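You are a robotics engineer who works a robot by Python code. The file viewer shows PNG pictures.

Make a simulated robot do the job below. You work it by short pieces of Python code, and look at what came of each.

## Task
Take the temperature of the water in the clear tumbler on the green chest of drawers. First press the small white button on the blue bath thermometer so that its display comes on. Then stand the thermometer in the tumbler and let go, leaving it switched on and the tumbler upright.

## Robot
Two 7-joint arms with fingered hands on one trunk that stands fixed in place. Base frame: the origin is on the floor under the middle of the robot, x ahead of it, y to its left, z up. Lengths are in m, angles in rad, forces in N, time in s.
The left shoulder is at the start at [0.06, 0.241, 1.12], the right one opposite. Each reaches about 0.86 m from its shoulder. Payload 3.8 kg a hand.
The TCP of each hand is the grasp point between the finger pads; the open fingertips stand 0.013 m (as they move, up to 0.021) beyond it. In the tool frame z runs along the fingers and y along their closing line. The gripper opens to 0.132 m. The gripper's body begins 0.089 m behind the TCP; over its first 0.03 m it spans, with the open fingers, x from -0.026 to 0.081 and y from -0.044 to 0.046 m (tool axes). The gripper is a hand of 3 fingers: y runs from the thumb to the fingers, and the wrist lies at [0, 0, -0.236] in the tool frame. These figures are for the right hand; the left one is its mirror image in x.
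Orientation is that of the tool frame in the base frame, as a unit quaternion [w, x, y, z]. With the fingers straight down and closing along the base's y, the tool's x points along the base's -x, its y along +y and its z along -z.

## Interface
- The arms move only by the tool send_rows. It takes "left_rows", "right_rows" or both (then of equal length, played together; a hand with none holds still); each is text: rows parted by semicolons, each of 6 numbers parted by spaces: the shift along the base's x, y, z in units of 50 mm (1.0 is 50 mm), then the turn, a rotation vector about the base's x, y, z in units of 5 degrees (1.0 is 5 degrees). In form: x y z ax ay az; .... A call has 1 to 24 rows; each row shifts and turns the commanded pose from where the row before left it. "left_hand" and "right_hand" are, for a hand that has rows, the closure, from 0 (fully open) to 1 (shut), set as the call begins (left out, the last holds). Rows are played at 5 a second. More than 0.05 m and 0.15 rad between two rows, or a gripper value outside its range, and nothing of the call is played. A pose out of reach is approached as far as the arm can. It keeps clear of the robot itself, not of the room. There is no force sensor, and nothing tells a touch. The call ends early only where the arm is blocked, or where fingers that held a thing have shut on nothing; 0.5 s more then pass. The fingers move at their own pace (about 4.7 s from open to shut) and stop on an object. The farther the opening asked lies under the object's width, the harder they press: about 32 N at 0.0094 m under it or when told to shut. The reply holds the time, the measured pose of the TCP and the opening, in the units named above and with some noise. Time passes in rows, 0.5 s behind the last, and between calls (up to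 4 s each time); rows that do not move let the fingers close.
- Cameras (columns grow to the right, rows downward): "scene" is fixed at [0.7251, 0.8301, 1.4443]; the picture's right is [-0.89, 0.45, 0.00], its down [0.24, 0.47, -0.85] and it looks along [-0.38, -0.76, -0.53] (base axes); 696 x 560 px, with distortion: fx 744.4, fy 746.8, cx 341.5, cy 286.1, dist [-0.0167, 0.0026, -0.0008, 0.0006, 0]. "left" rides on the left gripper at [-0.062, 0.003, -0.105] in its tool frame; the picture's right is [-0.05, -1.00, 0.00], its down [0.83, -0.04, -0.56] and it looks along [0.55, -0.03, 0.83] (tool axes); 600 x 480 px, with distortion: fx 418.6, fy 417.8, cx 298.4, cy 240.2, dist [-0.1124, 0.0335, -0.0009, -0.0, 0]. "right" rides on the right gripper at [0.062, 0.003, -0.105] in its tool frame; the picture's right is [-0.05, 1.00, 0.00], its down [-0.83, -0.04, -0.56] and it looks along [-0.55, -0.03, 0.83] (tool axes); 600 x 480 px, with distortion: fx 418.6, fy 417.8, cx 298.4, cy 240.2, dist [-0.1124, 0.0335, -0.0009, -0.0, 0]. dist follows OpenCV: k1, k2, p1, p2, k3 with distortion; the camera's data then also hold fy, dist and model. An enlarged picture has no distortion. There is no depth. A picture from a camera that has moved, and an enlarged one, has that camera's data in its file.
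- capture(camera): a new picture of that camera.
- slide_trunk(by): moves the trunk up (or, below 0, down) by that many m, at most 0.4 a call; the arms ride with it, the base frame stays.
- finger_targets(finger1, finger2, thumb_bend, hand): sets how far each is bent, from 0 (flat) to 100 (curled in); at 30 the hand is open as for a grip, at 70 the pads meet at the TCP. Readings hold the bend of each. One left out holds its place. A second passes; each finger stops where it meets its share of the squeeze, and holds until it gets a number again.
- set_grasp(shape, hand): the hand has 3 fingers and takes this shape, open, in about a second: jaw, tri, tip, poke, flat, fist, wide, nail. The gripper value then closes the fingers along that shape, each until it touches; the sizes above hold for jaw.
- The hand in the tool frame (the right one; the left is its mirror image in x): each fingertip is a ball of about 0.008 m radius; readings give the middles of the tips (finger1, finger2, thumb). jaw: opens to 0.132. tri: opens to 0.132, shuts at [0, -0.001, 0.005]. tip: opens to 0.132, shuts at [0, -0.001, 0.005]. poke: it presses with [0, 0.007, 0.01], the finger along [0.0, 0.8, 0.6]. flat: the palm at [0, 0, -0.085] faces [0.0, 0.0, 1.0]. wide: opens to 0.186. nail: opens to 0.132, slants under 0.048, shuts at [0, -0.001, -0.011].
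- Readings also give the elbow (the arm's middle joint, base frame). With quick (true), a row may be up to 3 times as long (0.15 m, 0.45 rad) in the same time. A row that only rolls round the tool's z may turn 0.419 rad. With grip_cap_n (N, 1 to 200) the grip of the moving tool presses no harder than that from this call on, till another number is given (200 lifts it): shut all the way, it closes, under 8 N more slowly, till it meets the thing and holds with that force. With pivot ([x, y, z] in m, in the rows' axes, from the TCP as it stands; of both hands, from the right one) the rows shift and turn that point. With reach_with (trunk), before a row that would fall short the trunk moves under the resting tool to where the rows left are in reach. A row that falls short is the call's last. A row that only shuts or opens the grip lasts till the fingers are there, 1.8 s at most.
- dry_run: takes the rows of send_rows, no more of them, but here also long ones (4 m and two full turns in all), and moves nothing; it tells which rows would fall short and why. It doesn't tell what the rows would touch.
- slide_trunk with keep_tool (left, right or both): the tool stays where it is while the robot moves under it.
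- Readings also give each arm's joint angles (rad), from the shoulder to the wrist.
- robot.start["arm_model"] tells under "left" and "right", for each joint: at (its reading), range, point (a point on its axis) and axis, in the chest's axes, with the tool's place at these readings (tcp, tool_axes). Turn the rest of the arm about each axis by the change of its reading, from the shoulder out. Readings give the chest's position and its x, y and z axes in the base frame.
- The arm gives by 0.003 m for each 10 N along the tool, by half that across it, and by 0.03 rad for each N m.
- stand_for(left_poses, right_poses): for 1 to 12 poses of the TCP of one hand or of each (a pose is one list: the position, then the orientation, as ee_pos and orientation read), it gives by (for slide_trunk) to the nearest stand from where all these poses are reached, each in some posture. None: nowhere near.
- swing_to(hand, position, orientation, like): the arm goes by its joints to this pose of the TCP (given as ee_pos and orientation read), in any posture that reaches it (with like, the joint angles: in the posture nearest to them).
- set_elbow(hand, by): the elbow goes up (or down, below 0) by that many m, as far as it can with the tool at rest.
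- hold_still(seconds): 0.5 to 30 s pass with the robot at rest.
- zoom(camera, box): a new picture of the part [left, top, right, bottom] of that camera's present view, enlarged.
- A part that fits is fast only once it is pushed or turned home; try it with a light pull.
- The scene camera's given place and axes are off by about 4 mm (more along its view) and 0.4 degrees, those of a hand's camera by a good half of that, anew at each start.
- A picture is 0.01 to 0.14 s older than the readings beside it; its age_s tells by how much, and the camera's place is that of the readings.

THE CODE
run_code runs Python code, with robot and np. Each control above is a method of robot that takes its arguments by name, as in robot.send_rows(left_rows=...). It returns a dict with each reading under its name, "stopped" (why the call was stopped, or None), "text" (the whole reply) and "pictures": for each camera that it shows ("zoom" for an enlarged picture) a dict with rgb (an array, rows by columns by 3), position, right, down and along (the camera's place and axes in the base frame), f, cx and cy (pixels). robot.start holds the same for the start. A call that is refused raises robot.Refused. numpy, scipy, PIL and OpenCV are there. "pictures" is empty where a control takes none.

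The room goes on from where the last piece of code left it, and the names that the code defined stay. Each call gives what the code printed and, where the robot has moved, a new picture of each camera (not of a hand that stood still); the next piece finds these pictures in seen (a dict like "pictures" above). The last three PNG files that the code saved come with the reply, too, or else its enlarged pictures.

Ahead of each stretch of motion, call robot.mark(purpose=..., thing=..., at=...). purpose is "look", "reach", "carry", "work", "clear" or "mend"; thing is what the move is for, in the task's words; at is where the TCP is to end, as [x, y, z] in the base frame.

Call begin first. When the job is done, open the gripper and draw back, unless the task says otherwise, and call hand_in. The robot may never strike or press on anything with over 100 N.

Request:
begin()

```text
The code runs in /workdir/runs/start0.
time_s: 0.0
left_ee_pos: [0.2421, 0.2829, 1.1855]
left_orientation: [0.0, 0.0, 1.0, 0.0]
left_grip_width: 0.132
left_shape: jaw
left_bend: [30.0, 30.0, 30.0]
left_fingertips: [[-0.012, 0.0737, 0.0051], [0.0119, 0.0747, 0.0045], [0.0006, -0.0742, 0.0038]]
left_joint angles: [0.869, 2.269, 0.3, 2.124, -0.546, 1.81, -0.698]
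left_elbow: [0.0501, 0.4899, 1.3267]
right_ee_pos: [0.3004, 0.0453, 1.1788]
right_orientation: [0.0, 0.0, 1.0, 0.0]
right_grip_width: 0.1319
right_shape: jaw
right_bend: [30.0, 30.0, 30.0]
right_fingertips: [[0.0113, 0.0743, 0.0049], [-0.0124, 0.074, 0.0055], [0.0, -0.075, 0.004]]
right_joint angles: [2.325, 0.555, -0.885, 1.709, 2.103, -1.946, 0.298]
right_elbow: [0.357, -0.219, 1.2935]
trunk travel left (down, up): [-0.423, 0.059]
chest position: [0.0237, -0.0001, 1.1257]
chest axes: [[0.9375, 0.0, -0.348], [0.0, 1.0, 0.0], [0.348, 0.0, 0.9375]]
at 0 s; pictures: scene, right, left
```

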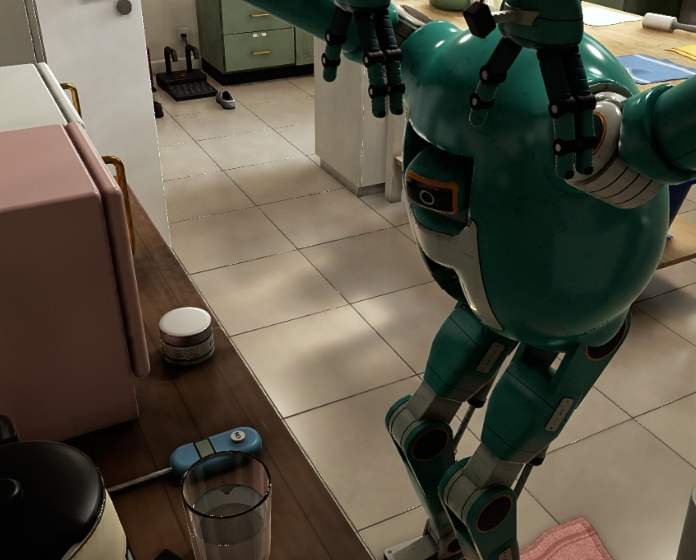

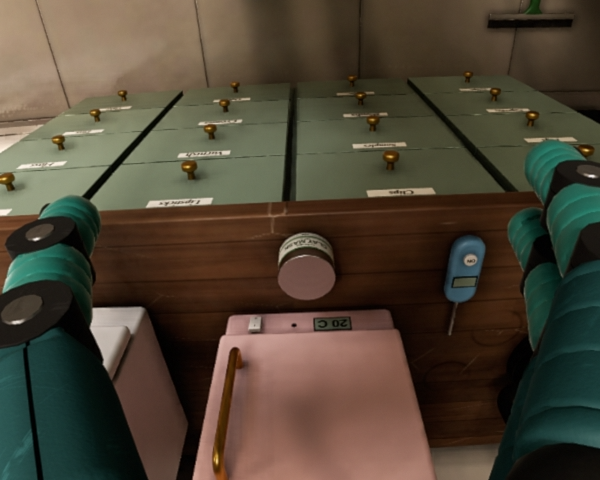

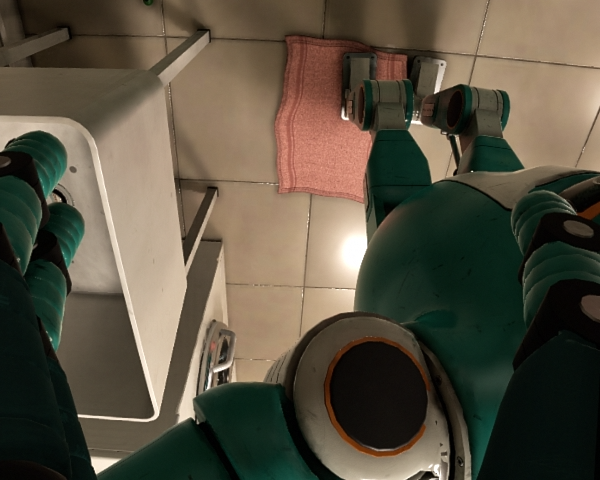

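```python
import json
s=robot.start
print(s.keys())
for k,v in s.items():
    if k not in('pictures','text'): print(k,v)
for k,p in s['pictures'].items():
    print(k,{a:b for a,b in p.items() if a!='rgb'})
from PIL import Image
z1=robot.zoom(camera='scene',box=[90,400,290,560])
z2=robot.zoom(camera='right',box=[400,220,550,345])
z3=robot.zoom(camera='scene',box=[160,410,280,506])
for i,z in enumerate([z1,z2,z3]):
    print(z['text']); print({a:b for a,b in z['pictures']['zoom'].items() if a!='rgb'}, z['pictures']['zoom']['rgb'].shape)
    Image.fromarray(z['pictures']['zoom']['rgb']).save(f'z{i}.png')
```

```text
dict_keys(['stopped', 'text', 'time_s', 'left_ee_pos', 'left_orientation', 'left_grip_width', 'left_shape', 'left_bend', 'left_fingertips', 'left_joint angles', 'left_elbow', 'right_ee_pos', 'right_orientation', 'right_grip_width', 'right_shape', 'right_bend', 'right_fingertips', 'right_joint angles', 'right_elbow', 'trunk travel left (down, up)', 'chest position', 'chest axes', 'pictures', 'arm_model'])
stopped None
time_s 0.0
left_ee_pos [0.2421, 0.2829, 1.1855]
left_orientation [0.0, 0.0, 1.0, 0.0]
left_grip_width 0.132
left_shape jaw
left_bend [30.0, 30.0, 30.0]
left_fingertips [[-0.012, 0.0737, 0.0051], [0.0119, 0.0747, 0.0045], [0.0006, -0.0742, 0.0038]]
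left_joint angles [0.869, 2.269, 0.3, 2.124, -0.546, 1.81, -0.698]
left_elbow [0.0501, 0.4899, 1.3267]
right_ee_pos [0.3004, 0.0453, 1.1788]
right_orientation [0.0, 0.0, 1.0, 0.0]
right_grip_width 0.1319
right_shape jaw
right_bend [30.0, 30.0, 30.0]
right_fingertips [[0.0113, 0.0743, 0.0049], [-0.0124, 0.074, 0.0055], [0.0, -0.075, 0.004]]
right_joint angles [2.325, 0.555, -0.885, 1.709, 2.103, -1.946, 0.298]
right_elbow [0.357, -0.219, 1.2935]
trunk travel left (down, up) [-0.423, 0.059]
chest position [0.0237, -0.0001, 1.1257]
chest axes [[0.9375, 0.0, -0.348], [0.0, 1.0, 0.0], [0.348, 0.0, 0.9375]]
arm_model {'left': {'at': [0.86935, 2.2684, 0.2995, 2.12372, -0.54681, 1.80938, -0.69796], 'range': [[-1.15192, 2.96706], [-0.40143, 2.56563], [-2.56563, 2.56563], [0.03491, 2.51327], [-2.86234, 2.86234], [-2.00713, 2.00713], [-3.00197, 3.00197]], 'point': [[0.02, 0.1739, 0.0], [0.0356, 0.2408, 0.0069], [0.007, 0.3188, 0.0564], [-0.0477, 0.4898, 0.1963], [-0.0008, 0.4334, 0.2639], [0.101, 0.2827, 0.3527], [0.1201, 0.2827, 0.3011]], 'axis': [[0.0, -0.9553, -0.2955], [0.6454, -0.2257, 0.7297], [0.2958, -0.807, -0.5112], [0.8633, 0.4549, -0.2185], [-0.5033, 0.7444, -0.4388], [0.7183, 0.6427, 0.2665], [-0.3479, 0.0001, 0.9375]], 'slides': [False, False, False, False, False, False, False], 'tcp': [0.1832, 0.2827, 0.1311], 'tool_axes': [[-0.9375, 0.0, -0.3479], [0.0, 1.0, -0.0001], [0.3479, -0.0001, -0.9375]]}, 'right': {'at': [2.32443, 0.55571, -0.88453, 1.70798, 2.1026, -1.94569, 0.29897], 'range': [[-1.15192, 2.96706], [-0.40143, 2.56563], [-2.56563, 2.56563], [0.03491, 2.51327], [-2.86234, 2.86234], [-2.00713, 2.00713], [-3.00197, 3.00197]], 'point': [[0.02, -0.1739, 0.0], [0.0349, -0.2328, 0.0328], [0.1031, -0.2372, 0.1012], [0.2537, -0.2212, 0.2711], [0.2366, -0.1343, 0.3169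], [0.1588, 0.0456, 0.3671], [0.1779, 0.0457, 0.3155]], 'axis': [[0.0, -0.9553, 0.2955], [0.6843, -0.2155, -0.6966], [0.7055, -0.046, 0.7072], [-0.6463, -0.4513, 0.6154], [-0.3846, 0.8891, 0.2481], [0.8958, 0.2946, 0.3329], [0.3482, 0.0005, -0.9374]], 'slides': [False, False, False, False, False, False, False], 'tcp': [0.241, 0.0458, 0.1455], 'tool_axes': [[-0.9374, -0.0001, -0.3482], [-0.0002, 1.0, 0.0004], [0.3482, 0.0005, -0.9374]]}}
scene {'position': array([0.7251, 0.8301, 1.4443]), 'right': array([-0.8919,  0.4523,  0.    ]), 'down': array([ 0.2378,  0.469 , -0.8506]), 'along': array([-0.3847, -0.7586, -0.5259]), 'f': 744.4, 'cx': 341.5, 'cy': 286.1, 'fy': 746.8, 'dist': array([-0.0167,  0.0026, -0.0008,  0.0006,  0.    ]), 'model': 'radial', 'age_s': 0.112}
right {'position': array([0.2392, 0.0494, 1.284 ]), 'right': array([ 5.200e-02,  9.987e-01, -4.000e-04]), 'down': array([ 0.8303, -0.043 ,  0.5557]), 'along': array([ 0.5548, -0.0292, -0.8314]), 'f': 418.6, 'cx': 298.4, 'cy': 240.2, 'fy': 417.8, 'dist': array([-0.1124,  0.0335, -0.0009, -0.    ,  0.    ]), 'model': 'radial', 'age_s': 0.124}
left {'position': array([0.3049, 0.2851, 1.2902]), 'right': array([ 0.0514, -0.9986,  0.    ]), 'down': array([-0.8305, -0.0428,  0.5553]), 'along': array([-0.5546, -0.0285, -0.8316]), 'f': 418.6, 'cx': 298.4, 'cy': 240.2, 'fy': 417.8, 'dist': array([-0.1124,  0.0335, -0.0009, -0.    ,  0.    ]), 'model': 'radial', 'age_s': 0.124}
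3.46 times; it has an f, cx and cy of its own
{'position': array([0.7251, 0.8301, 1.4443]), 'right': array([-0.8919,  0.4523,  0.    ]), 'down': array([ 0.2378,  0.469 , -0.8506]), 'along': array([-0.3847, -0.7586, -0.5259]), 'f': 2573.9, 'cx': 874.2, 'cy': -390.2, 'age_s': 0.112} (562, 696, 3)
3.65 times; it has an f, cx and cy of its own
{'position': array([0.2392, 0.0494, 1.284 ]), 'right': array([ 5.200e-02,  9.987e-01, -4.000e-04]), 'down': array([ 0.8303, -0.043 ,  0.5557]), 'along': array([ 0.5548, -0.0292, -0.8314]), 'f': 1528.7, 'cx': -368.2, 'cy': 76.2, 'age_s': 0.124} (479, 600, 3)
5.78 times; it has an f, cx and cy of its own
{'position': array([0.7251, 0.8301, 1.4443]), 'right': array([-0.8919,  0.4523,  0.    ]), 'down': array([ 0.2378,  0.469 , -0.8506]), 'along': array([-0.3847, -0.7586, -0.5259]), 'f': 4299.9, 'cx': 1051.7, 'cy': -711.5, 'age_s': 0.112} (562, 696, 3)
at 0 s; pictures: z0.png, z1.png, z2.png
```

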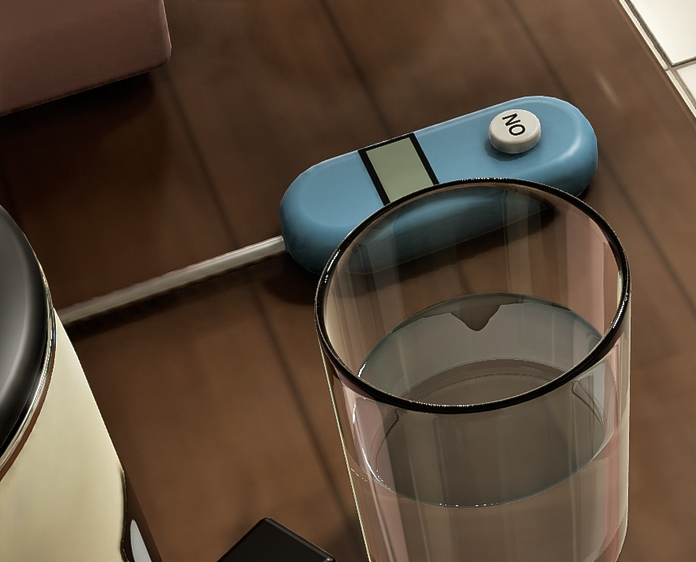

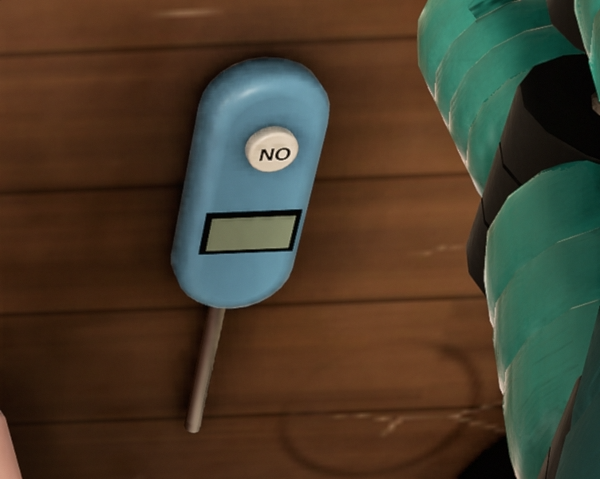

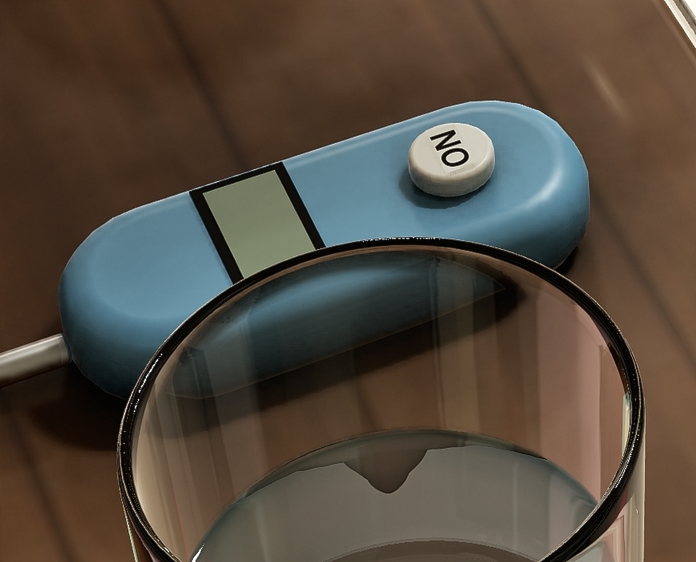

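```python
import cv2
def ray(p,u,v):
    f=p['f']; fy=p.get('fy',f)
    if 'dist' in p:
        K=np.array([[f,0,p['cx']],[0,fy,p['cy']],[0,0,1]])
        x,y=cv2.undistortPointsIter(np.array([[[u,v]]],float),K,np.array(p['dist'],float),None,None,(3,100,1e-9))[0,0]
    else:
        x=(u-p['cx'])/f;y=(v-p['cy'])/fy
    d=x*np.array(p['right'])+y*np.array(p['down'])+np.array(p['along'])
    return np.array(p['position'],float),d/np.linalg.norm(d)
def tri(*rs):
    A=np.zeros((3,3));b=np.zeros(3)
    for o,d in rs:
        M=np.eye(3)-np.outer(d,d);A+=M;b+=M@o
    X=np.linalg.solve(A,b)
    return X,[round(float(np.linalg.norm(np.cross(X-o,d))),4) for o,d in rs]
def onz(r,z):
    o,d=r;return o+d*(z-o[2])/d[2]
def proj(p,X):
    X=np.atleast_2d(X)-np.array(p['position'])
    c=np.stack([X@np.array(p['right']),X@np.array(p['down']),X@np.array(p['along'])],1)
    x=c[:,0]/c[:,2];y=c[:,1]/c[:,2]
    if 'dist' in p:
        k1,k2,p1,p2,k3=p['dist'];r2=x*x+y*y;s=1+k1*r2+k2*r2*r2
        x,y=x*s+2*p1*x*y+p2*(r2+2*x*x),y*s+p1*(r2+2*y*y)+2*p2*x*y
    return np.stack([p['f']*x+p['cx'],p.get('fy',p['f'])*y+p['cy']],1)
np.set_printoptions(precision=4,suppress=True)
S1=z1['pictures']['zoom'];R1=z2['pictures']['zoom'];S2=z3['pictures']['zoom']
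print('button',tri(ray(S2,451,150),ray(R1,274,153)))
print('disp corner1',tri(ray(S2,190,191),ray(R1,199,254)))
print('disp corner2',tri(ray(S2,282,162),ray(R1,206,213)))
print('stem root',tri(ray(S2,66,350),ray(R1,217,306)))
P0=s['pictures']
zs=[robot.zoom(camera='scene',box=[0,380,230,560]),robot.zoom(camera='right',box=[400,200,600,460]),robot.zoom(camera='scene',box=[160,440,310,560])]
for i,z in enumerate(zs):
    Image.fromarray(z['pictures']['zoom']['rgb']).save(f'z{i}.png')
```

```text
button (array([0.5517, 0.2432, 0.8809]), [0.0023, 0.0023])
disp corner1 (array([0.5979, 0.2273, 0.8766]), [0.0022, 0.0022])
disp corner2 (array([0.5799, 0.227 , 0.8762]), [0.0022, 0.0022])
stem root (array([0.6298, 0.2432, 0.866 ]), [0.0003, 0.0003])
at 0 s; pictures: z0.png, z1.png, z2.png
```

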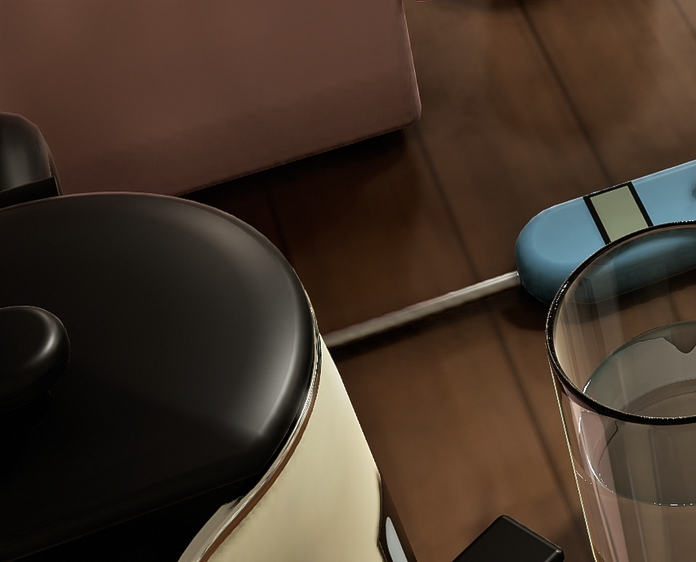

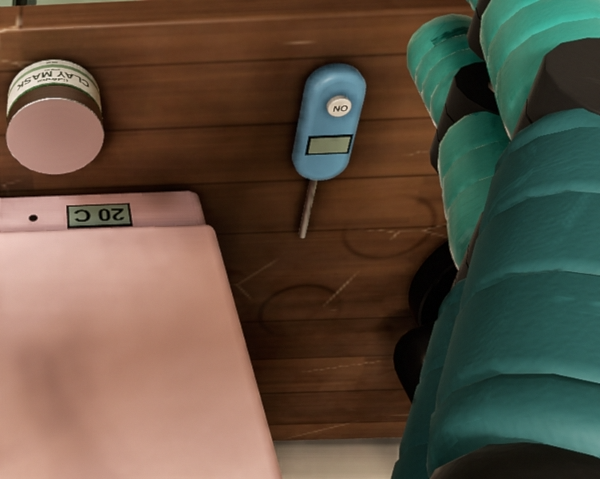

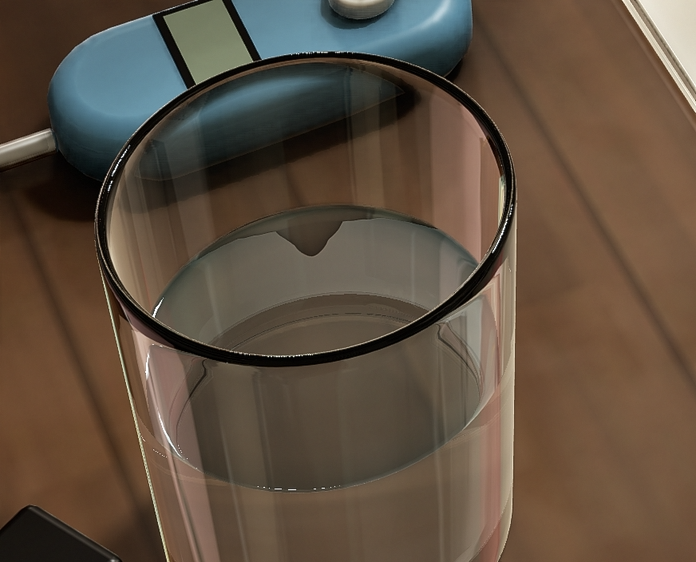

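```python
from scipy.optimize import least_squares
from scipy.spatial.transform import Rotation as Rot, Slerp
S3=zs[2]['pictures']['zoom'];S0=zs[0]['pictures']['zoom'];R2=zs[1]['pictures']['zoom']
rimS=[(94,232),(110,165),(170,100),(250,62),(330,51),(420,68),(490,122),(517,195),(497,268),(440,325),(360,358),(280,367),(190,352),(120,303)]
def circ(P):
    A=np.c_[2*P[:,:2],np.ones(len(P))];b=(P[:,:2]**2).sum(1)
    c=np.linalg.lstsq(A,b,rcond=None)[0];r=np.sqrt(c[2]+c[0]**2+c[1]**2)
    return c[:2],r,np.std(np.linalg.norm(P[:,:2]-c[:2],axis=1))
for z in (0.94,0.96,0.97,0.98,1.0):
    print(z,circ(np.array([onz(ray(S3,*u),z) for u in rimS])))
print('tip',onz(ray(R1,193,431),0.865),'end',onz(ray(R1,268,57),0.865))
print('sides',onz(ray(R1,329,105),0.87),onz(ray(R1,200,100),0.862),onz(ray(R1,171,258),0.862),onz(ray(R1,294,265),0.87))
print('fridge bottom corner',onz(ray(P0['scene'],138,420),0.853))
print('fridge top corner',tri(ray(P0['scene'],96,196),ray(P0['right'],398,331)))
print('fridge door top corner',tri(ray(P0['scene'],118,190),ray(P0['right'],388,311)))
print('edge',[onz(ray(P0['scene'],*u),0.853) for u in[(172,250),(372,558)]],[onz(ray(P0['right'],*u),0.853) for u in[(110,210),(500,193)]])
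for z in (1.0,1.04,1.08):
    print('kettle',z,circ(np.array([onz(ray(S0,*u),z) for u in [(0,210),(110,192),(220,215),(290,275),(314,345),(290,430),(230,500)]])))
print('kettle switch',onz(ray(S0,505,517),0.88))
zz=[robot.zoom(camera='scene',box=[450,0,650,190]),robot.zoom(camera='scene',box=[290,0,440,130])]
for i,z in enumerate(zz):
    Image.fromarray(z['pictures']['zoom']['rgb']).save(f'z{i}.png')
# overlay of candidate tumblers
im=S3['rgb'].copy()
t=np.linspace(0,2*np.pi,100)
for z,col in ((0.95,(255,0,0)),(0.97,(0,255,0)),(0.99,(0,128,255))):
    c,r,_=circ(np.array([onz(ray(S3,*u),z) for u in rimS]))
    P=np.c_[c[0]+r*np.cos(t),c[1]+r*np.sin(t),0*t+0.853]
    cv2.polylines(im,[proj(S3,P).round().astype(np.int32)],True,col,1)
Image.fromarray(im).save('z2.png')
```

```text
0.94 (array([0.6021, 0.3567]), np.float64(0.041247320501360436), np.float64(0.0005720833287036039))
0.96 (array([0.607 , 0.3754]), np.float64(0.03961149577396917), np.float64(0.0005493951142002079))
0.97 (array([0.6094, 0.3848]), np.float64(0.038793583410267576), np.float64(0.000538051006948472))
0.98 (array([0.6119, 0.3942]), np.float64(0.03797567104656556), np.float64(0.0005267068996967919))
1.0 (array([0.6168, 0.413 ]), np.float64(0.03633984631917121), np.float64(0.0005040186851933433))
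tip [0.6964 0.2447 0.865 ] end [0.522  0.2428 0.865 ]
sides [0.5388 0.2639 0.87  ] [0.5403 0.2244 0.862 ] [0.6096 0.2247 0.862 ] [0.6081 0.2654 0.87  ]
fridge bottom corner [0.6402 0.1348 0.853 ]
fridge top corner (array([0.5783, 0.0984, 1.0625]), [0.0775, 0.0775])
fridge door top corner (array([0.5515, 0.0862, 1.0619]), [0.0768, 0.0768])
edge [array([ 0.4899, -0.2486,  0.853 ]), array([0.4887, 0.4281, 0.853 ])] [array([ 0.4713, -0.1907,  0.853 ]), array([0.4722, 0.2754, 0.853 ])]
kettle 1.0 (array([0.7785, 0.361 ]), np.float64(0.07364099930380665), np.float64(0.0007844891718237941))
kettle 1.04 (array([0.7737, 0.4033]), np.float64(0.06701115466695758), np.float64(0.0007138621925913789))
kettle 1.08 (array([0.7689, 0.4455]), np.float64(0.060381310030104746), np.float64(0.000643235213358976))
kettle switch [0.6633 0.3528 0.88  ]
at 0 s; pictures: z0.png, z1.png, z2.png
```

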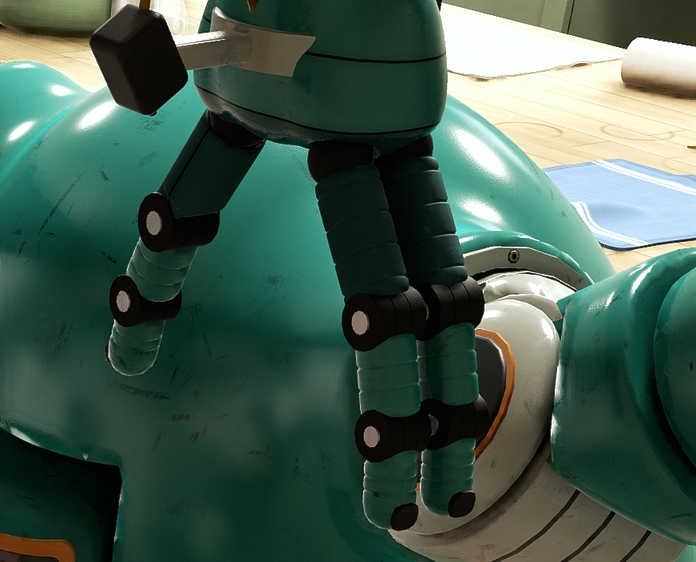

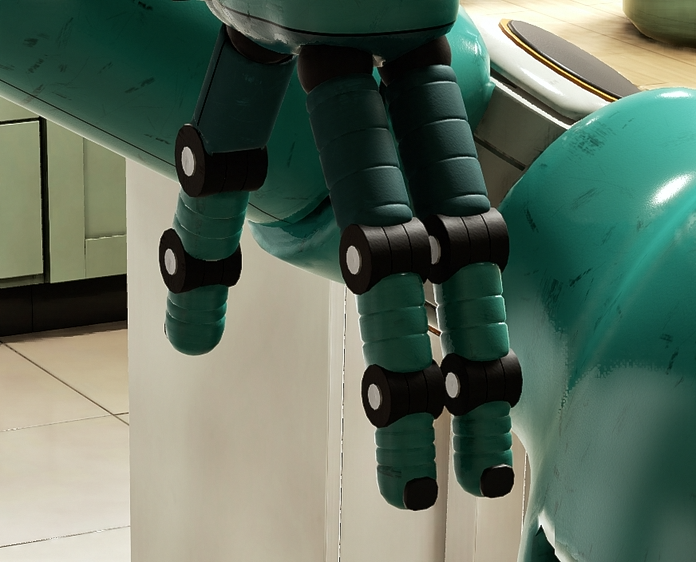

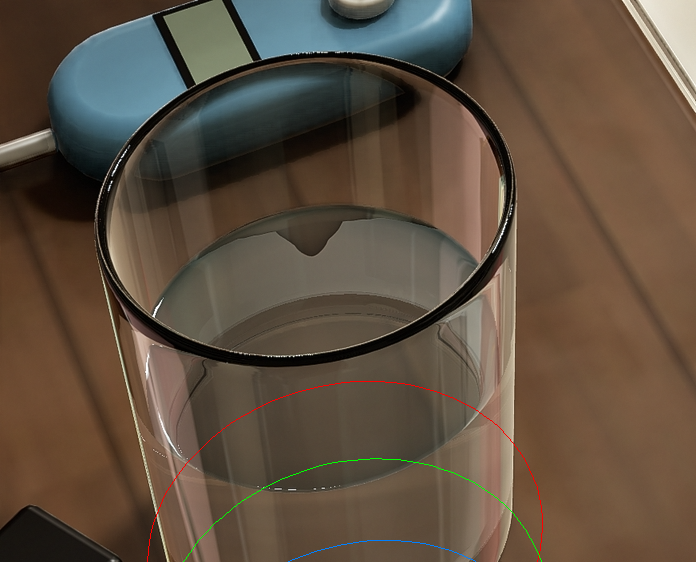

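```python
def Rq(q): return Rot.from_quat([q[1],q[2],q[3],q[0]])
def qR(R): x,y,z,w=R.as_quat(); return [w,x,y,z]
Rdown=Rq([0,0,1,0])
def Ry(d): return Rot.from_euler('y',d,degrees=True)
def Rz(d): return Rot.from_euler('z',d,degrees=True)
def Rx(d): return Rot.from_euler('x',d,degrees=True)
def rows_of(poses):
    out=[]
    for (p0,R0),(p1,R1_) in zip(poses[:-1],poses[1:]):
        d=(np.array(p1)-np.array(p0))/0.05; a=np.degrees((R1_*R0.inv()).as_rotvec())/5
        out.append(' '.join(f'{v:.4f}' for v in [*d,*a]))
    return '; '.join(out)
start=(np.array(s['left_ee_pos']),Rq(s['left_orientation']))
for al in (20,30):
  Rg=Ry(-al)*Rdown
  for psi in (0,-60,-90,-120,90,135):
    Rv=Rz(psi)*Ry(85)*Rg; Rf=Rz(psi)*Ry(68)*Rg
    c=np.array([0.605,0.37,0])
    pv=c+[0,0,1.13]; pf=c+Rz(psi).apply([-0.028,0,1.0])
    r=robot.dry_run(left_rows=rows_of([start,([0.55,0.243,0.95],Rg),([0.555,0.243,0.87],Rg),([0.555,0.243,1.0],Rg),(pv,Rv),(pf,Rf),(pf-0.08*Rf.apply([0,0,1]),Rf)]))
    print(al,psi,r['text'])
```

```text
20 0 left hand would fall short: row 4, 5, 6 (row 4: joint 2 at its end (1 is at the shoulder); short by 0.163 m and 1.292 rad; no clear posture reaches the last pose from here; with reach_with the robot looks for a place from which the rows are in reach)
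left fingertips at the last pose, as now bent (base frame): [[0.64, 0.444, 1.041], [0.624, 0.444, 1.059], [0.633, 0.295, 1.05]]
20 -60 left hand would fall short: row 4, 5, 6 (row 4: joint 2 at its end (1 is at the shoulder); short by 0.166 m and 1.553 rad; no clear posture reaches the last pose from here; it does with the tool turned by [0.175, -0.297, -0.384] rad about the base axes; with reach_with the robot looks for a place from which the rows are in reach)
left fingertips at the last pose, as now bent (base frame): [[0.686, 0.376, 1.041], [0.678, 0.39, 1.059], [0.554, 0.308, 1.05]]
20 -90 left hand would fall short: row 4, 5, 6 (row 4: joint 2 at its end (1 is at the shoulder); short by 0.165 m and 1.798 rad; another posture of the arm reaches the last pose; with reach_with the robot looks for a place from which the rows are in reach)
left fingertips at the last pose, as now bent (base frame): [[0.678, 0.334, 1.041], [0.678, 0.35, 1.059], [0.529, 0.341, 1.05]]
20 -120 left hand would fall short: row 4, 5, 6 (row 4: joint 2 at its end (1 is at the shoulder); short by 0.165 m and 2.077 rad; another posture of the arm reaches the last pose; with reach_with the robot looks for a place from which the rows are in reach)
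left fingertips at the last pose, as now bent (base frame): [[0.651, 0.302, 1.041], [0.659, 0.316, 1.059], [0.525, 0.383, 1.05]]
20 90 left hand would fall short: row 4, 5, 6 (row 4: joint 2 at its end (1 is at the shoulder); short by 0.125 m and 1.361 rad; no clear posture reaches the last pose from here; it does with the tool turned by [0.0, -0.349, 0.384] rad about the base axes; with reach_with the robot looks for a place from which the rows are in reach)
left fingertips at the last pose, as now bent (base frame): [[0.53, 0.406, 1.041], [0.53, 0.39, 1.059], [0.679, 0.398, 1.05]]
20 135 every row is in reach
left fingertips at the last pose, as now bent (base frame): [[0.527, 0.343, 1.041], [0.538, 0.331, 1.059], [0.637, 0.443, 1.05]]
30 0 left hand would fall short: row 4, 5, 6 (row 4: joint 2 at its end (1 is at the shoulder); short by 0.14 m and 1.117 rad; no clear posture reaches the last pose from here; with reach_with the robot looks for a place from which the rows are in reach)
left fingertips at the last pose, as now bent (base frame): [[0.632, 0.444, 1.051], [0.613, 0.444, 1.066], [0.623, 0.295, 1.06]]
30 -60 left hand would fall short: row 4, 5, 6 (row 4: joint 2 at its end (1 is at the shoulder); short by 0.14 m and 1.326 rad; the last pose is in reach with the trunk moved by -0.05 m; with reach_with the robot looks for a place from which the rows are in reach)
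left fingertips at the last pose, as now bent (base frame): [[0.682, 0.383, 1.051], [0.673, 0.399, 1.066], [0.549, 0.316, 1.06]]
30 -90 left hand would fall short: row 4, 5, 6 (row 4: joint 2 at its end (1 is at the shoulder); short by 0.138 m and 1.518 rad; another posture of the arm reaches the last pose; with reach_with the robot looks for a place from which the rows are in reach)
left fingertips at the last pose, as now bent (base frame): [[0.678, 0.342, 1.051], [0.678, 0.361, 1.066], [0.529, 0.351, 1.06]]
30 -120 left hand would fall short: row 4, 5, 6 (row 4: joint 2 at its end (1 is at the shoulder); short by 0.126 m and 1.606 rad; another posture of the arm reaches the last pose; with reach_with the robot looks for a place from which the rows are in reach)
left fingertips at the last pose, as now bent (base frame): [[0.655, 0.309, 1.051], [0.664, 0.325, 1.066], [0.53, 0.391, 1.06]]
30 90 left hand would fall short: row 4, 5, 6 (row 4: joint 2 at its end (1 is at the shoulder); short by 0.086 m and 0.942 rad; another posture of the arm reaches the last pose; with reach_with the robot looks for a place from which the rows are in reach)
left fingertips at the last pose, as now bent (base frame): [[0.53, 0.397, 1.051], [0.53, 0.379, 1.066], [0.679, 0.389, 1.06]]
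30 135 every row is in reach
left fingertips at the last pose, as now bent (base frame): [[0.533, 0.337, 1.051], [0.546, 0.324, 1.066], [0.644, 0.436, 1.06]]
at 0 s; pictures: scene
```

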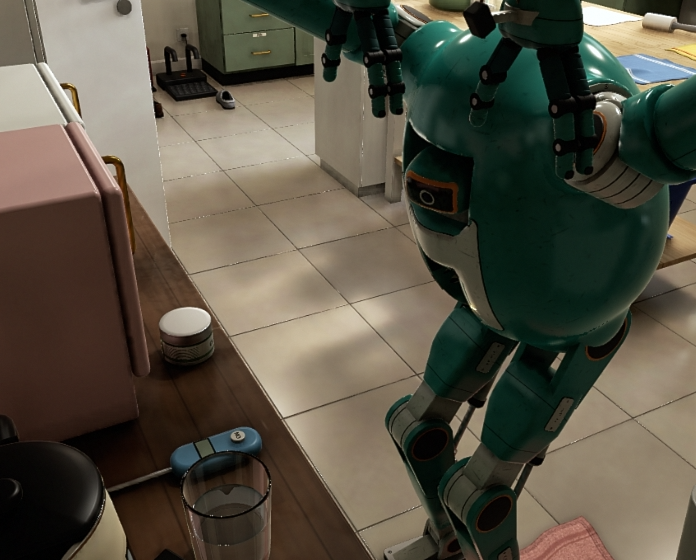

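```python
for al in (20,25):
  Rg=Ry(-al)*Rdown
  for psi in (105,115,125,135,150):
    Rv=Rz(psi)*Ry(80)*Rg; Rf=Rz(psi)*Ry(68)*Rg
    c=np.array([0.605,0.37,0])
    pv=c+Rz(psi).apply([0.025,0,1.13]); pf=c+Rz(psi).apply([0.028,0,1.0])
    r=robot.dry_run(left_rows=rows_of([start,([0.53,0.27,1.07],Rg),([0.555,0.243,0.87],Rg),([0.555,0.243,1.0],Rg),(pv,Rv),(pf,Rf),(pf-0.1*Rf.apply([0,0,1]),Rf)]))
    print(al,psi,r['text'][:150])
print(r.keys())
def handcam(p,R):
    d=dict(P0['left']);d.pop('rgb')
    R0=Rq(s['left_orientation']);D=R*R0.inv()
    d['position']=np.array(p)+R.apply([-0.062,0.003,-0.105])
    for k in('right','down','along'): d[k]=D.apply(P0['left'][k])
    return d
rim=np.c_[0.607+0.04*np.cos(t),0.375+0.04*np.sin(t),0*t+0.96]
for p,al in (([0.52,0.28,1.09],30),([0.54,0.28,1.09],25),([0.55,0.28,1.09],20),([0.53,0.28,1.11],25),([0.50,0.283,1.12],30)):
    cam=handcam(p,Ry(-al)*Rdown);q=proj(cam,rim)
    print(p,al,q.min(0),q.max(0),proj(cam,[[0.552,0.243,0.88],[0.70,0.244,0.865]]).ravel())
```

```text
20 105 left hand would fall short: row 4, 5, 6 (row 4: joint 1, 2 at its end (1 is at the shoulder); short by 0.074 m and 0.768 rad; another posture of the a
20 115 every row is in reach
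left fingertips at the last pose, as now bent (base frame): [[0.492, 0.435, 1.054], [0.499, 0.421, 1.072], [0.63, 0.492, 1.064]]
20 125 every row is in reach
left fingertips at the last pose, as now bent (base frame): [[0.483, 0.415, 1.054], [0.492, 0.402, 1.072], [0.609, 0.494, 1.064]
20 135 every row is in reach
left fingertips at the last pose, as now bent (base frame): [[0.477, 0.393, 1.054], [0.488, 0.381, 1.072], [0.587, 0.493, 1.064]
20 150 every row is in reach
left fingertips at the last pose, as now bent (base frame): [[0.475, 0.359, 1.054], [0.489, 0.351, 1.072], [0.556, 0.484, 1.064]
25 105 left hand would fall short: row 4, 5, 6 (row 4: joint 2 at its end (1 is at the shoulder); short by 0.05 m and 0.524 rad; another posture of the arm r
25 115 every row is in reach
left fingertips at the last pose, as now bent (base frame): [[0.494, 0.431, 1.061], [0.502, 0.415, 1.077], [0.633, 0.486, 1.07]]
25 125 every row is in reach
left fingertips at the last pose, as now bent (base frame): [[0.486, 0.411, 1.061], [0.496, 0.396, 1.077], [0.612, 0.489, 1.07]]
25 135 every row is in reach
left fingertips at the last pose, as now bent (base frame): [[0.48, 0.389, 1.061], [0.493, 0.377, 1.077], [0.591, 0.489, 1.07]]
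25 150 every row is in reach
left fingertips at the last pose, as now bent (base frame): [[0.479, 0.356, 1.061], [0.495, 0.348, 1.077], [0.561, 0.481, 1.07]]
dict_keys(['stopped', 'text', 'every row is in reach', 'left fingertips at the last pose, as now bent (base frame)', 'pictures'])
[0.52, 0.28, 1.09] 30 [76.8128 -1.2063] [207.1496 130.2942] [339.8117 176.1535 344.0941   0.7259]
[0.54, 0.28, 1.09] 25 [70.9479  5.7011] [204.3011 144.1275] [339.9972 178.1639 346.4943  -7.1837]
[0.55, 0.28, 1.09] 20 [66.1482 -2.2918] [202.4084 141.7167] [340.7621 167.5429 349.5202 -26.785 ]
[0.53, 0.28, 1.11] 25 [86.8105  1.9871] [211.1348 130.5913] [337.8104 165.9774 343.9253  -9.0923]
[0.5, 0.283, 1.12] 30 [104.1889  -8.0147] [221.5356 109.2866] [340.0425 156.163  343.8812  -4.163 ]
at 0 s; pictures: scene
```

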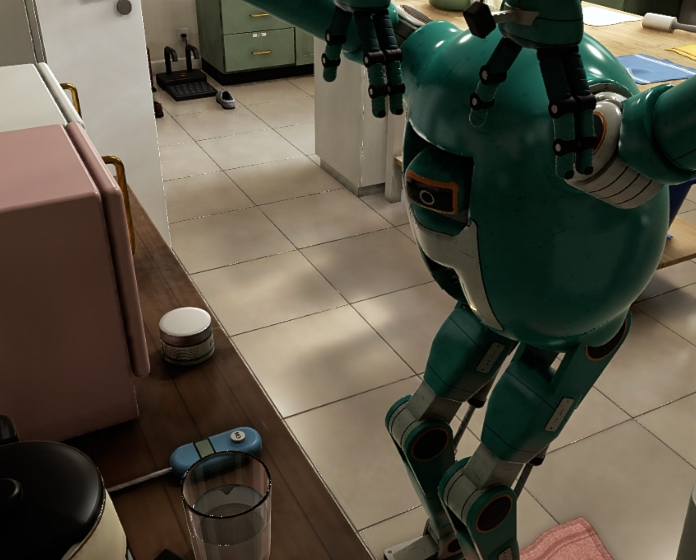

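```python
cmd=[np.array(s['left_ee_pos']),Rq(s['left_orientation'])]
def ease(n):
    u=np.linspace(0,1,n+1); return 0.5*(u*u*(3-2*u))+0.5*u if n<4 else u*u*(3-2*u)
def line(p1,R1_,n):
    p0,R0=cmd; rv=(R1_*R0.inv()).as_rotvec()
    return [(p0+(np.array(p1)-p0)*u,Rot.from_rotvec(rv*u)*R0) for u in ease(n)]
def play(poses,**kw):
    global last
    last=robot.send_rows(left_rows=rows_of(poses),**kw)
    cmd[0],cmd[1]=np.array(poses[-1][0]),poses[-1][1]
    show(last); return last
def show(r):
    print({k:v for k,v in r.items() if k.startswith('left') or k in('stopped','time_s','chest position')})
Rg=Ry(-25)*Rdown
robot.mark(purpose='reach',thing='white button on the blue bath thermometer',at=[0.552,0.243,0.91])
play(line([0.543,0.262,1.075],Rg,13))
```

```text
{'stopped': None, 'time_s': 3.1, 'left_ee_pos': [0.5427, 0.2609, 1.0732], 'left_orientation': [0.215, 0.002, 0.977, -0.001], 'left_grip_width': 0.132, 'left_shape': 'jaw', 'left_bend': [30.0, 30.0, 30.0], 'left_fingertips': [[-0.012, 0.0737, 0.0051], [0.0119, 0.0747, 0.0045], [0.0006, -0.0742, 0.0038]], 'left_joint angles': [-0.298, 2.473, 0.812, 1.77, -1.183, 1.04, -0.782], 'left_elbow': [0.2003, 0.4293, 1.3292], "left joints allow a turn about the tool's z of": [2.269, -3.84], 'chest position': [0.0239, -0.0008, 1.1255]}
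at 3 s; pictures: scene, left
```

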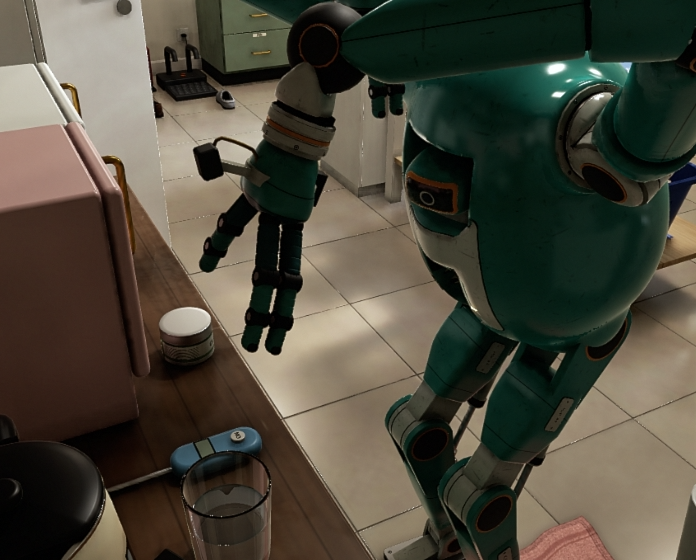

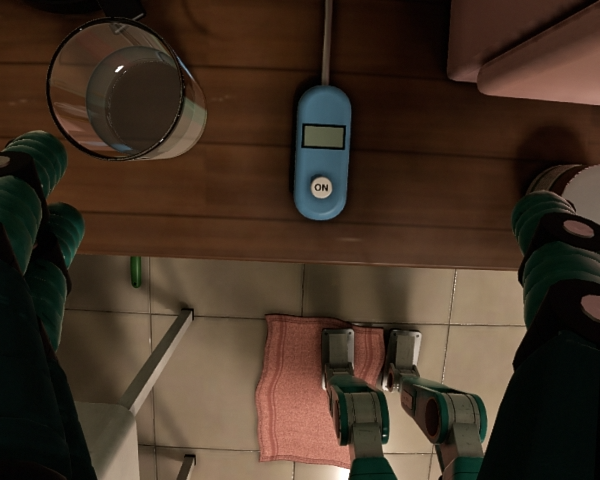

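```python
P1=dict(seen)
def Z(cam,box,name):
    z=robot.zoom(camera=cam,box=box)['pictures']['zoom'];Image.fromarray(z['rgb']).save(name+'.png');return z
L1=Z('left',[30,5,230,170],'a');L2=Z('left',[230,75,420,230],'b');SH=Z('scene',[180,220,340,365],'c')
print({k:v for k,v in L1.items() if k!='rgb'})
```

```text
{'position': array([0.5556, 0.2642, 1.1936]), 'right': array([ 0.042 , -0.9988,  0.023 ]), 'down': array([-0.9871, -0.0379,  0.1557]), 'along': array([-0.1546, -0.0293, -0.9876]), 'f': 1099.2, 'cx': 769.0, 'cy': 664.3, 'age_s': 0.13}
at 3 s; pictures: a.png, b.png, c.png
```

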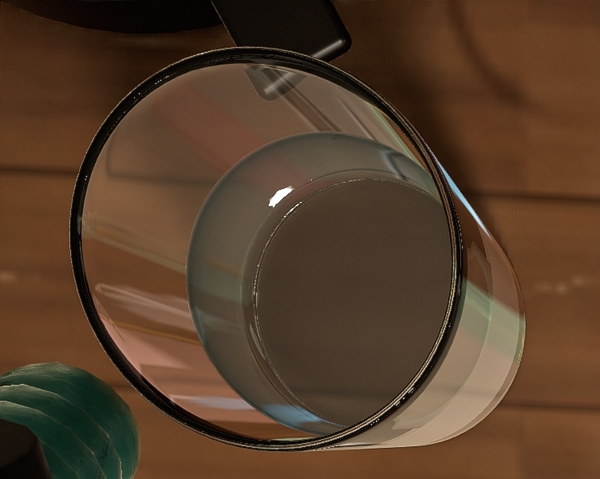

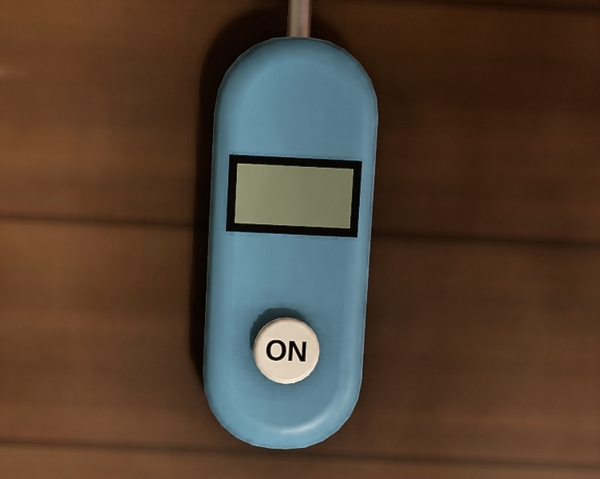

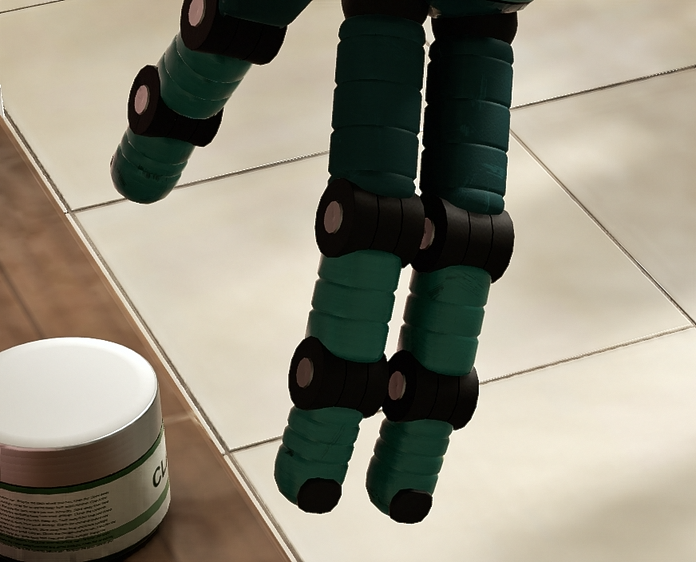

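```python
def tips(r): return np.array(r['left_ee_pos'])+Rq(r['left_orientation']).apply(np.array(r['left_fingertips']))
r1=last
print('tips proj',proj(SH,tips(last)),'seen approx (310,477),(401,486),(142,170)', SH['f'])
print('start tips',proj(zz[0]['pictures']['zoom'],tips(s)),'seen (388,503),(447,492),(132,352)',zz[0]['pictures']['zoom']['f'])
print('button',tri(ray(S2,451,150),ray(R1,274,153),ray(L2,287,351)), tri(ray(R1,274,153),ray(L2,287,351)),tri(ray(S2,451,150),ray(L2,287,351)))
print('c1',tri(ray(S2,190,191),ray(R1,199,254),ray(L2,362,161)),tri(ray(R1,199,254),ray(L2,362,161)))
print('c2',tri(ray(S2,282,162),ray(R1,206,213),ray(L2,358,238)),tri(ray(R1,206,213),ray(L2,358,238)))
print('c3',tri(ray(R1,294,250),ray(L2,230,155)),'c4',tri(ray(R1,302,209),ray(L2,226,231)))
rimL=[(70,230),(84,155),(130,90),(190,55),(245,47),(320,61),(390,105),(440,170),(465,260),(450,340),(400,410),(340,443),(290,450),(210,435),(140,390),(90,320)]
for z in (0.94,0.95,0.955,0.96,0.97):
    print(z,circ(np.array([onz(ray(S3,*u),z) for u in rimS])),circ(np.array([onz(ray(L1,*u),z) for u in rimL])))
print('fridge corner',tri(ray(P0['scene'],138,420),ray(P1['left'],448,79)))
print('outline',[onz(ray(L2,*u),0.866) for u in [(299,38),(280,449),(215,120),(378,120),(204,370),(364,370)]])
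print('stem',onz(ray(P1['left'],329,0),0.866))
for z in (0.85,0.855,0.86):
    print([onz(ray(L1,*u),z) for u in [(526,320),(517,375),(490,415),(445,440)]])
```

```text
tips proj [[331.4274 450.0703]
 [427.3097 461.2824]
 [171.1104 155.3079]] seen approx (310,477),(401,486),(142,170) 2890.6
start tips [[397.1256 489.9463]
 [458.8609 475.8308]
 [145.9091 338.8644]] seen (388,503),(447,492),(132,352) 2197.7
button (array([0.5496, 0.2413, 0.8813]), [0.0036, 0.0025, 0.0033]) (array([0.5464, 0.2408, 0.8858]), [0.0012, 0.0012]) (array([0.5495, 0.2383, 0.8774]), [0.0027, 0.0027])
c1 (array([0.5961, 0.2252, 0.8768]), [0.0033, 0.0028, 0.0032]) (array([0.5923, 0.2248, 0.8815]), [0.0015, 0.0015])
c2 (array([0.5779, 0.225 , 0.8765]), [0.0035, 0.0027, 0.0034]) (array([0.5742, 0.2245, 0.8814]), [0.0014, 0.0014])
c3 (array([0.5922, 0.2569, 0.8815]), [0.0017, 0.0017]) c4 (array([0.5745, 0.2568, 0.8807]), [0.0014, 0.0014])
0.94 (array([0.6021, 0.3567]), np.float64(0.041247320501360436), np.float64(0.0005720833287036039)) (array([0.6023, 0.3699]), np.float64(0.042284371212869466), np.float64(0.0004054952797855877))
0.95 (array([0.6046, 0.366 ]), np.float64(0.04042940813766694), np.float64(0.0005607392214518774)) (array([0.6005, 0.3657]), np.float64(0.04061700641741092), np.float64(0.0003895057182798534))
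0.955 (array([0.6058, 0.3707]), np.float64(0.0400204519558131), np.float64(0.0005550671678260701)) (array([0.5996, 0.3636]), np.float64(0.03978332401967372), np.float64(0.00038151093752697066))
0.96 (array([0.607 , 0.3754]), np.float64(0.03961149577396917), np.float64(0.0005493951142002079)) (array([0.5986, 0.3615]), np.float64(0.03894964162194942), np.float64(0.00037351615677410575))
0.97 (array([0.6094, 0.3848]), np.float64(0.038793583410267576), np.float64(0.000538051006948472)) (array([0.5968, 0.3574]), np.float64(0.03728227682648048), np.float64(0.0003575265952683648))
fridge corner (array([0.6393, 0.1393, 0.8557]), [0.0017, 0.0017])
outline [array([0.6242, 0.2391, 0.866 ]), array([0.521 , 0.2387, 0.866 ]), array([0.6035, 0.2592, 0.866 ]), array([0.6053, 0.2181, 0.866 ]), array([0.5408, 0.2595, 0.866 ]), array([0.5425, 0.2179, 0.866 ])]
stem [0.6881 0.2392 0.866 ]
[array([0.6035, 0.3313, 0.85  ]), array([0.5874, 0.3339, 0.85  ]), array([0.5752, 0.342 , 0.85  ]), array([0.5671, 0.3556, 0.85  ])]
[array([0.6028, 0.3303, 0.855 ]), array([0.5869, 0.3329, 0.855 ]), array([0.5749, 0.3408, 0.855 ]), array([0.567 , 0.3542, 0.855 ])]
[array([0.6021, 0.3293, 0.86  ]), array([0.5864, 0.3319, 0.86  ]), array([0.5746, 0.3397, 0.86  ]), array([0.5668, 0.3529, 0.86  ])]
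at 3 s; pictures: none, as the robot has not moved
```

```python
def adj(p,e):
    d={k:v for k,v in p.items() if k!='rgb'}
    A=np.stack([p['right'],p['down'],p['along']],1)
    d['position']=np.array(p['position'])+A@e[:3]
    B=A@Rot.from_rotvec(e[3:]).as_matrix()
    d['right'],d['down'],d['along']=B.T
    return d
obs={'button':[(0,S2,451,150),(2,R1,274,153),(1,L2,287,351)],
'c1':[(0,S2,190,191),(2,R1,199,254),(1,L2,362,161)],
'c2':[(0,S2,282,162),(2,R1,206,213),(1,L2,358,238)],
'c3':[(2,R1,294,250),(1,L2,230,155)],'c4':[(2,R1,302,209),(1,L2,226,231)]}
known=[]
for X,u in zip(tips(r1),[(308,477),(400,486),(142,171)]): known.append((0,SH,X,u,0.0015))
for X,u in zip(tips(s),[(388,503),(447,492),(132,352)]): known.append((0,zz[0]['pictures']['zoom'],X,u,0.0015))
tr=np.array(s['right_ee_pos'])+Rdown.apply(np.array(s['right_fingertips']))
for X,u in zip(tr,[(483,468),(406,481),(195,327)]): known.append((0,zz[1]['pictures']['zoom'],X,u,0.0015))
rims=[(0,S3,rimS),(1,L1,rimL)]
def bundle():
    global E,PT,RIM
    names=list(obs)
    def res(x):
        E=x[:18].reshape(3,6);out=[]
        out+=list(E[0]/[.004,.004,.006,.007,.007,.007]);out+=list(E[1]/[.0023,.0023,.003,.004,.004,.004]);out+=list(E[2]/[.0023,.0023,.003,.004,.004,.004])
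        for i,n in enumerate(names):
            X=x[22+3*i:25+3*i]
            for c,p,u,v in obs[n]:
                o,d=ray(adj(p,E[c]),u,v);out+=list(np.cross(X-o,d)/0.0007)
        for c,p,X,u,sg in known:
            o,d=ray(adj(p,E[c]),*u);out+=list(np.cross(X-o,d)/sg)
        cx,cy,cz,rr=x[18:22]
        for c,p,us in rims:
            q=adj(p,E[c])
            for u in us:
                X=onz(ray(q,*u),cz);out.append((np.hypot(X[0]-cx,X[1]-cy)-rr)/0.0012)
        return np.array(out)
    x0=np.r_[np.zeros(18),0.6,0.366,0.95,0.04,np.concatenate([tri(*[ray(p,u,v) for c,p,u,v in obs[n]])[0] for n in names])]
    o=least_squares(res,x0);x=o.x;sd=np.sqrt(np.diag(np.linalg.inv(o.jac.T@o.jac)))
    E=x[:18].reshape(3,6);RIM=x[18:22];PT={n:x[22+3*i:25+3*i] for i,n in enumerate(names)}
    print('cost',o.cost);print(E);print('rim',RIM,sd[18:22]);print(PT,sd[22:25])
bundle()
```

```text
cost 5.558390817137482
[[ 0.0013 -0.0025  0.0054  0.0036  0.0053 -0.0021]
 [-0.001   0.0016 -0.0003 -0.001  -0.0006 -0.0016]
 [-0.0004  0.      0.0001 -0.0001 -0.0008  0.0003]]
rim [0.5975 0.3652 0.9548 0.04  ] [0.0011 0.0016 0.0018 0.0003]
{'button': array([0.5454, 0.2408, 0.886 ]), 'c1': array([0.5912, 0.2249, 0.8817]), 'c2': array([0.5733, 0.2246, 0.8813]), 'c3': array([0.5912, 0.257 , 0.8816]), 'c4': array([0.5735, 0.2568, 0.881 ])} [0.0012 0.0018 0.0021]
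at 3 s; pictures: none, as the robot has not moved
```

```python
robot.mark(purpose='reach',thing='white button on the blue bath thermometer',at=[0.543,0.24,0.92])
r=robot.set_grasp(shape='poke',hand='left');show(r)
ft=np.array(r['left_fingertips']);k=int(np.argmax(ft[:,2]));ball=ft[k]
print(k,ball,Rg.apply(ft))
B=PT['button']
if np.linalg.norm(ball)<0.02:
    play(line(B+[0,0,0.008+0.02]-Rg.apply(ball),Rg,8))
    print(tips(last))
    L3=Z('left',[200,90,420,290],'a');S4=Z('scene',[170,360,310,480],'b')
```

```text
{'stopped': None, 'time_s': 4.7, 'left_ee_pos': [0.5422, 0.2612, 1.0733], 'left_orientation': [0.215, 0.002, 0.977, -0.001], 'left_grip_width': 0.0, 'left_shape': 'poke', 'left_bend': [74.0, 74.0, 100.0], 'left_fingertips': [[-0.0117, 0.0137, -0.0181], [0.0119, 0.0143, -0.0179], [-0.0002, 0.0257, -0.0136]], 'left_joint angles': [-0.298, 2.471, 0.81, 1.772, -1.185, 1.038, -0.782], 'left_elbow': [0.2003, 0.4298, 1.332], 'chest position': [0.0236, -0.0007, 1.1256]}
2 [-0.0002  0.0257 -0.0136] [[ 0.003   0.0137  0.0213]
 [-0.0183  0.0143  0.0112]
 [-0.0056  0.0257  0.0124]]
at 5 s; pictures: scene, left
```

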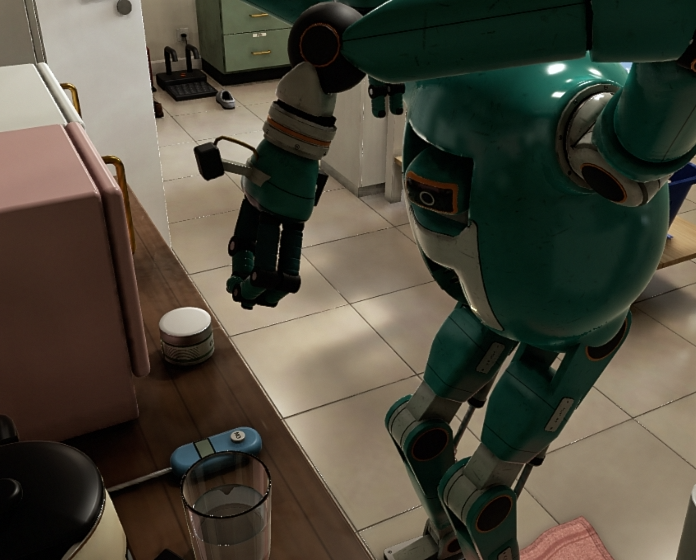

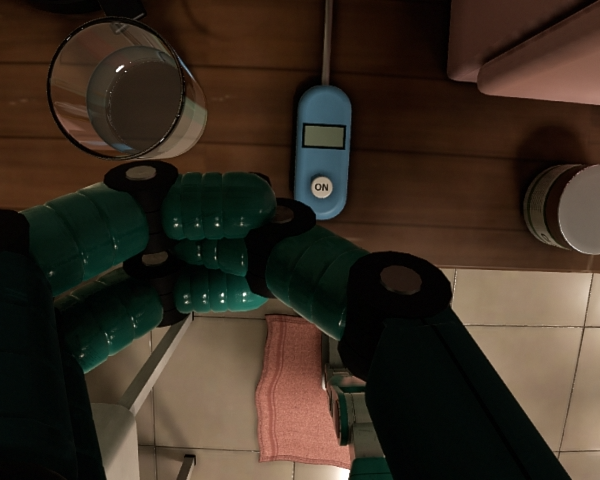

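```python
Sa=Z('scene',[200,200,340,325],'a');La=Z('left',[80,130,400,386],'b')
c=robot.capture(camera='left');print(c['text']);print(r['text'])
print(proj(adj(Sa,E[0]),tips(r)),proj(adj(La,E[1]),tips(r)))
pp=np.array(r['left_ee_pos'])+Rq(r['left_orientation']).apply([0,0.007,0.01])
print(proj(adj(Sa,E[0]),pp),proj(adj(La,E[1]),pp))
print(robot.dry_run(left_rows='0 0 0 0 0 0')['text'],tips(r))
```

```text
taken
time_s: 4.7
left_ee_pos: [0.5422, 0.2612, 1.0733]
left_orientation: [0.215, 0.002, 0.977, -0.001]
left_grip_width: 0.0
left_shape: poke
left_bend: [74.0, 74.0, 100.0]
left_fingertips: [[-0.0117, 0.0137, -0.0181], [0.0119, 0.0143, -0.0179], [-0.0002, 0.0257, -0.0136]]
left_joint angles: [-0.298, 2.471, 0.81, 1.772, -1.185, 1.038, -0.782]
left_elbow: [0.2003, 0.4298, 1.332]
right_ee_pos: [0.3004, 0.0452, 1.1788]
right_orientation: [0.0, 0.0, 1.0, 0.0]
right_grip_width: 0.1319
right_shape: jaw
right_bend: [30.0, 30.0, 30.0]
right_fingertips: [[0.0113, 0.0743, 0.0049], [-0.0124, 0.074, 0.0055], [0.0, -0.075, 0.004]]
right_joint angles: [2.328, 0.555, -0.883, 1.707, 2.103, -1.948, 0.3]
right_elbow: [0.359, -0.2233, 1.2899]
trunk travel left (down, up): [-0.423, 0.059]
chest position: [0.0236, -0.0007, 1.1256]
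chest axes: [[0.9368, 0.0, -0.35], [0.0, 1.0, 0.0], [0.35, 0.0, 0.9368]]
[[190.7975 381.7699]
 [294.7485 401.1295]
 [255.3094 438.2118]] [[320.6297 145.5351]
 [319.0707 282.2263]
 [242.1884 195.676 ]]
[[184.5238 494.0627]] [[377.1323 126.6844]]
every row is in reach
left fingertips at the last pose, as now bent (base frame): [[0.546, 0.276, 1.096], [0.524, 0.276, 1.086], [0.537, 0.288, 1.087]] [[0.5453 0.2749 1.0946]
 [0.5239 0.2756 1.0845]
 [0.5368 0.2869 1.0857]]
at 5 s; pictures: scene, a.png, b.png
```

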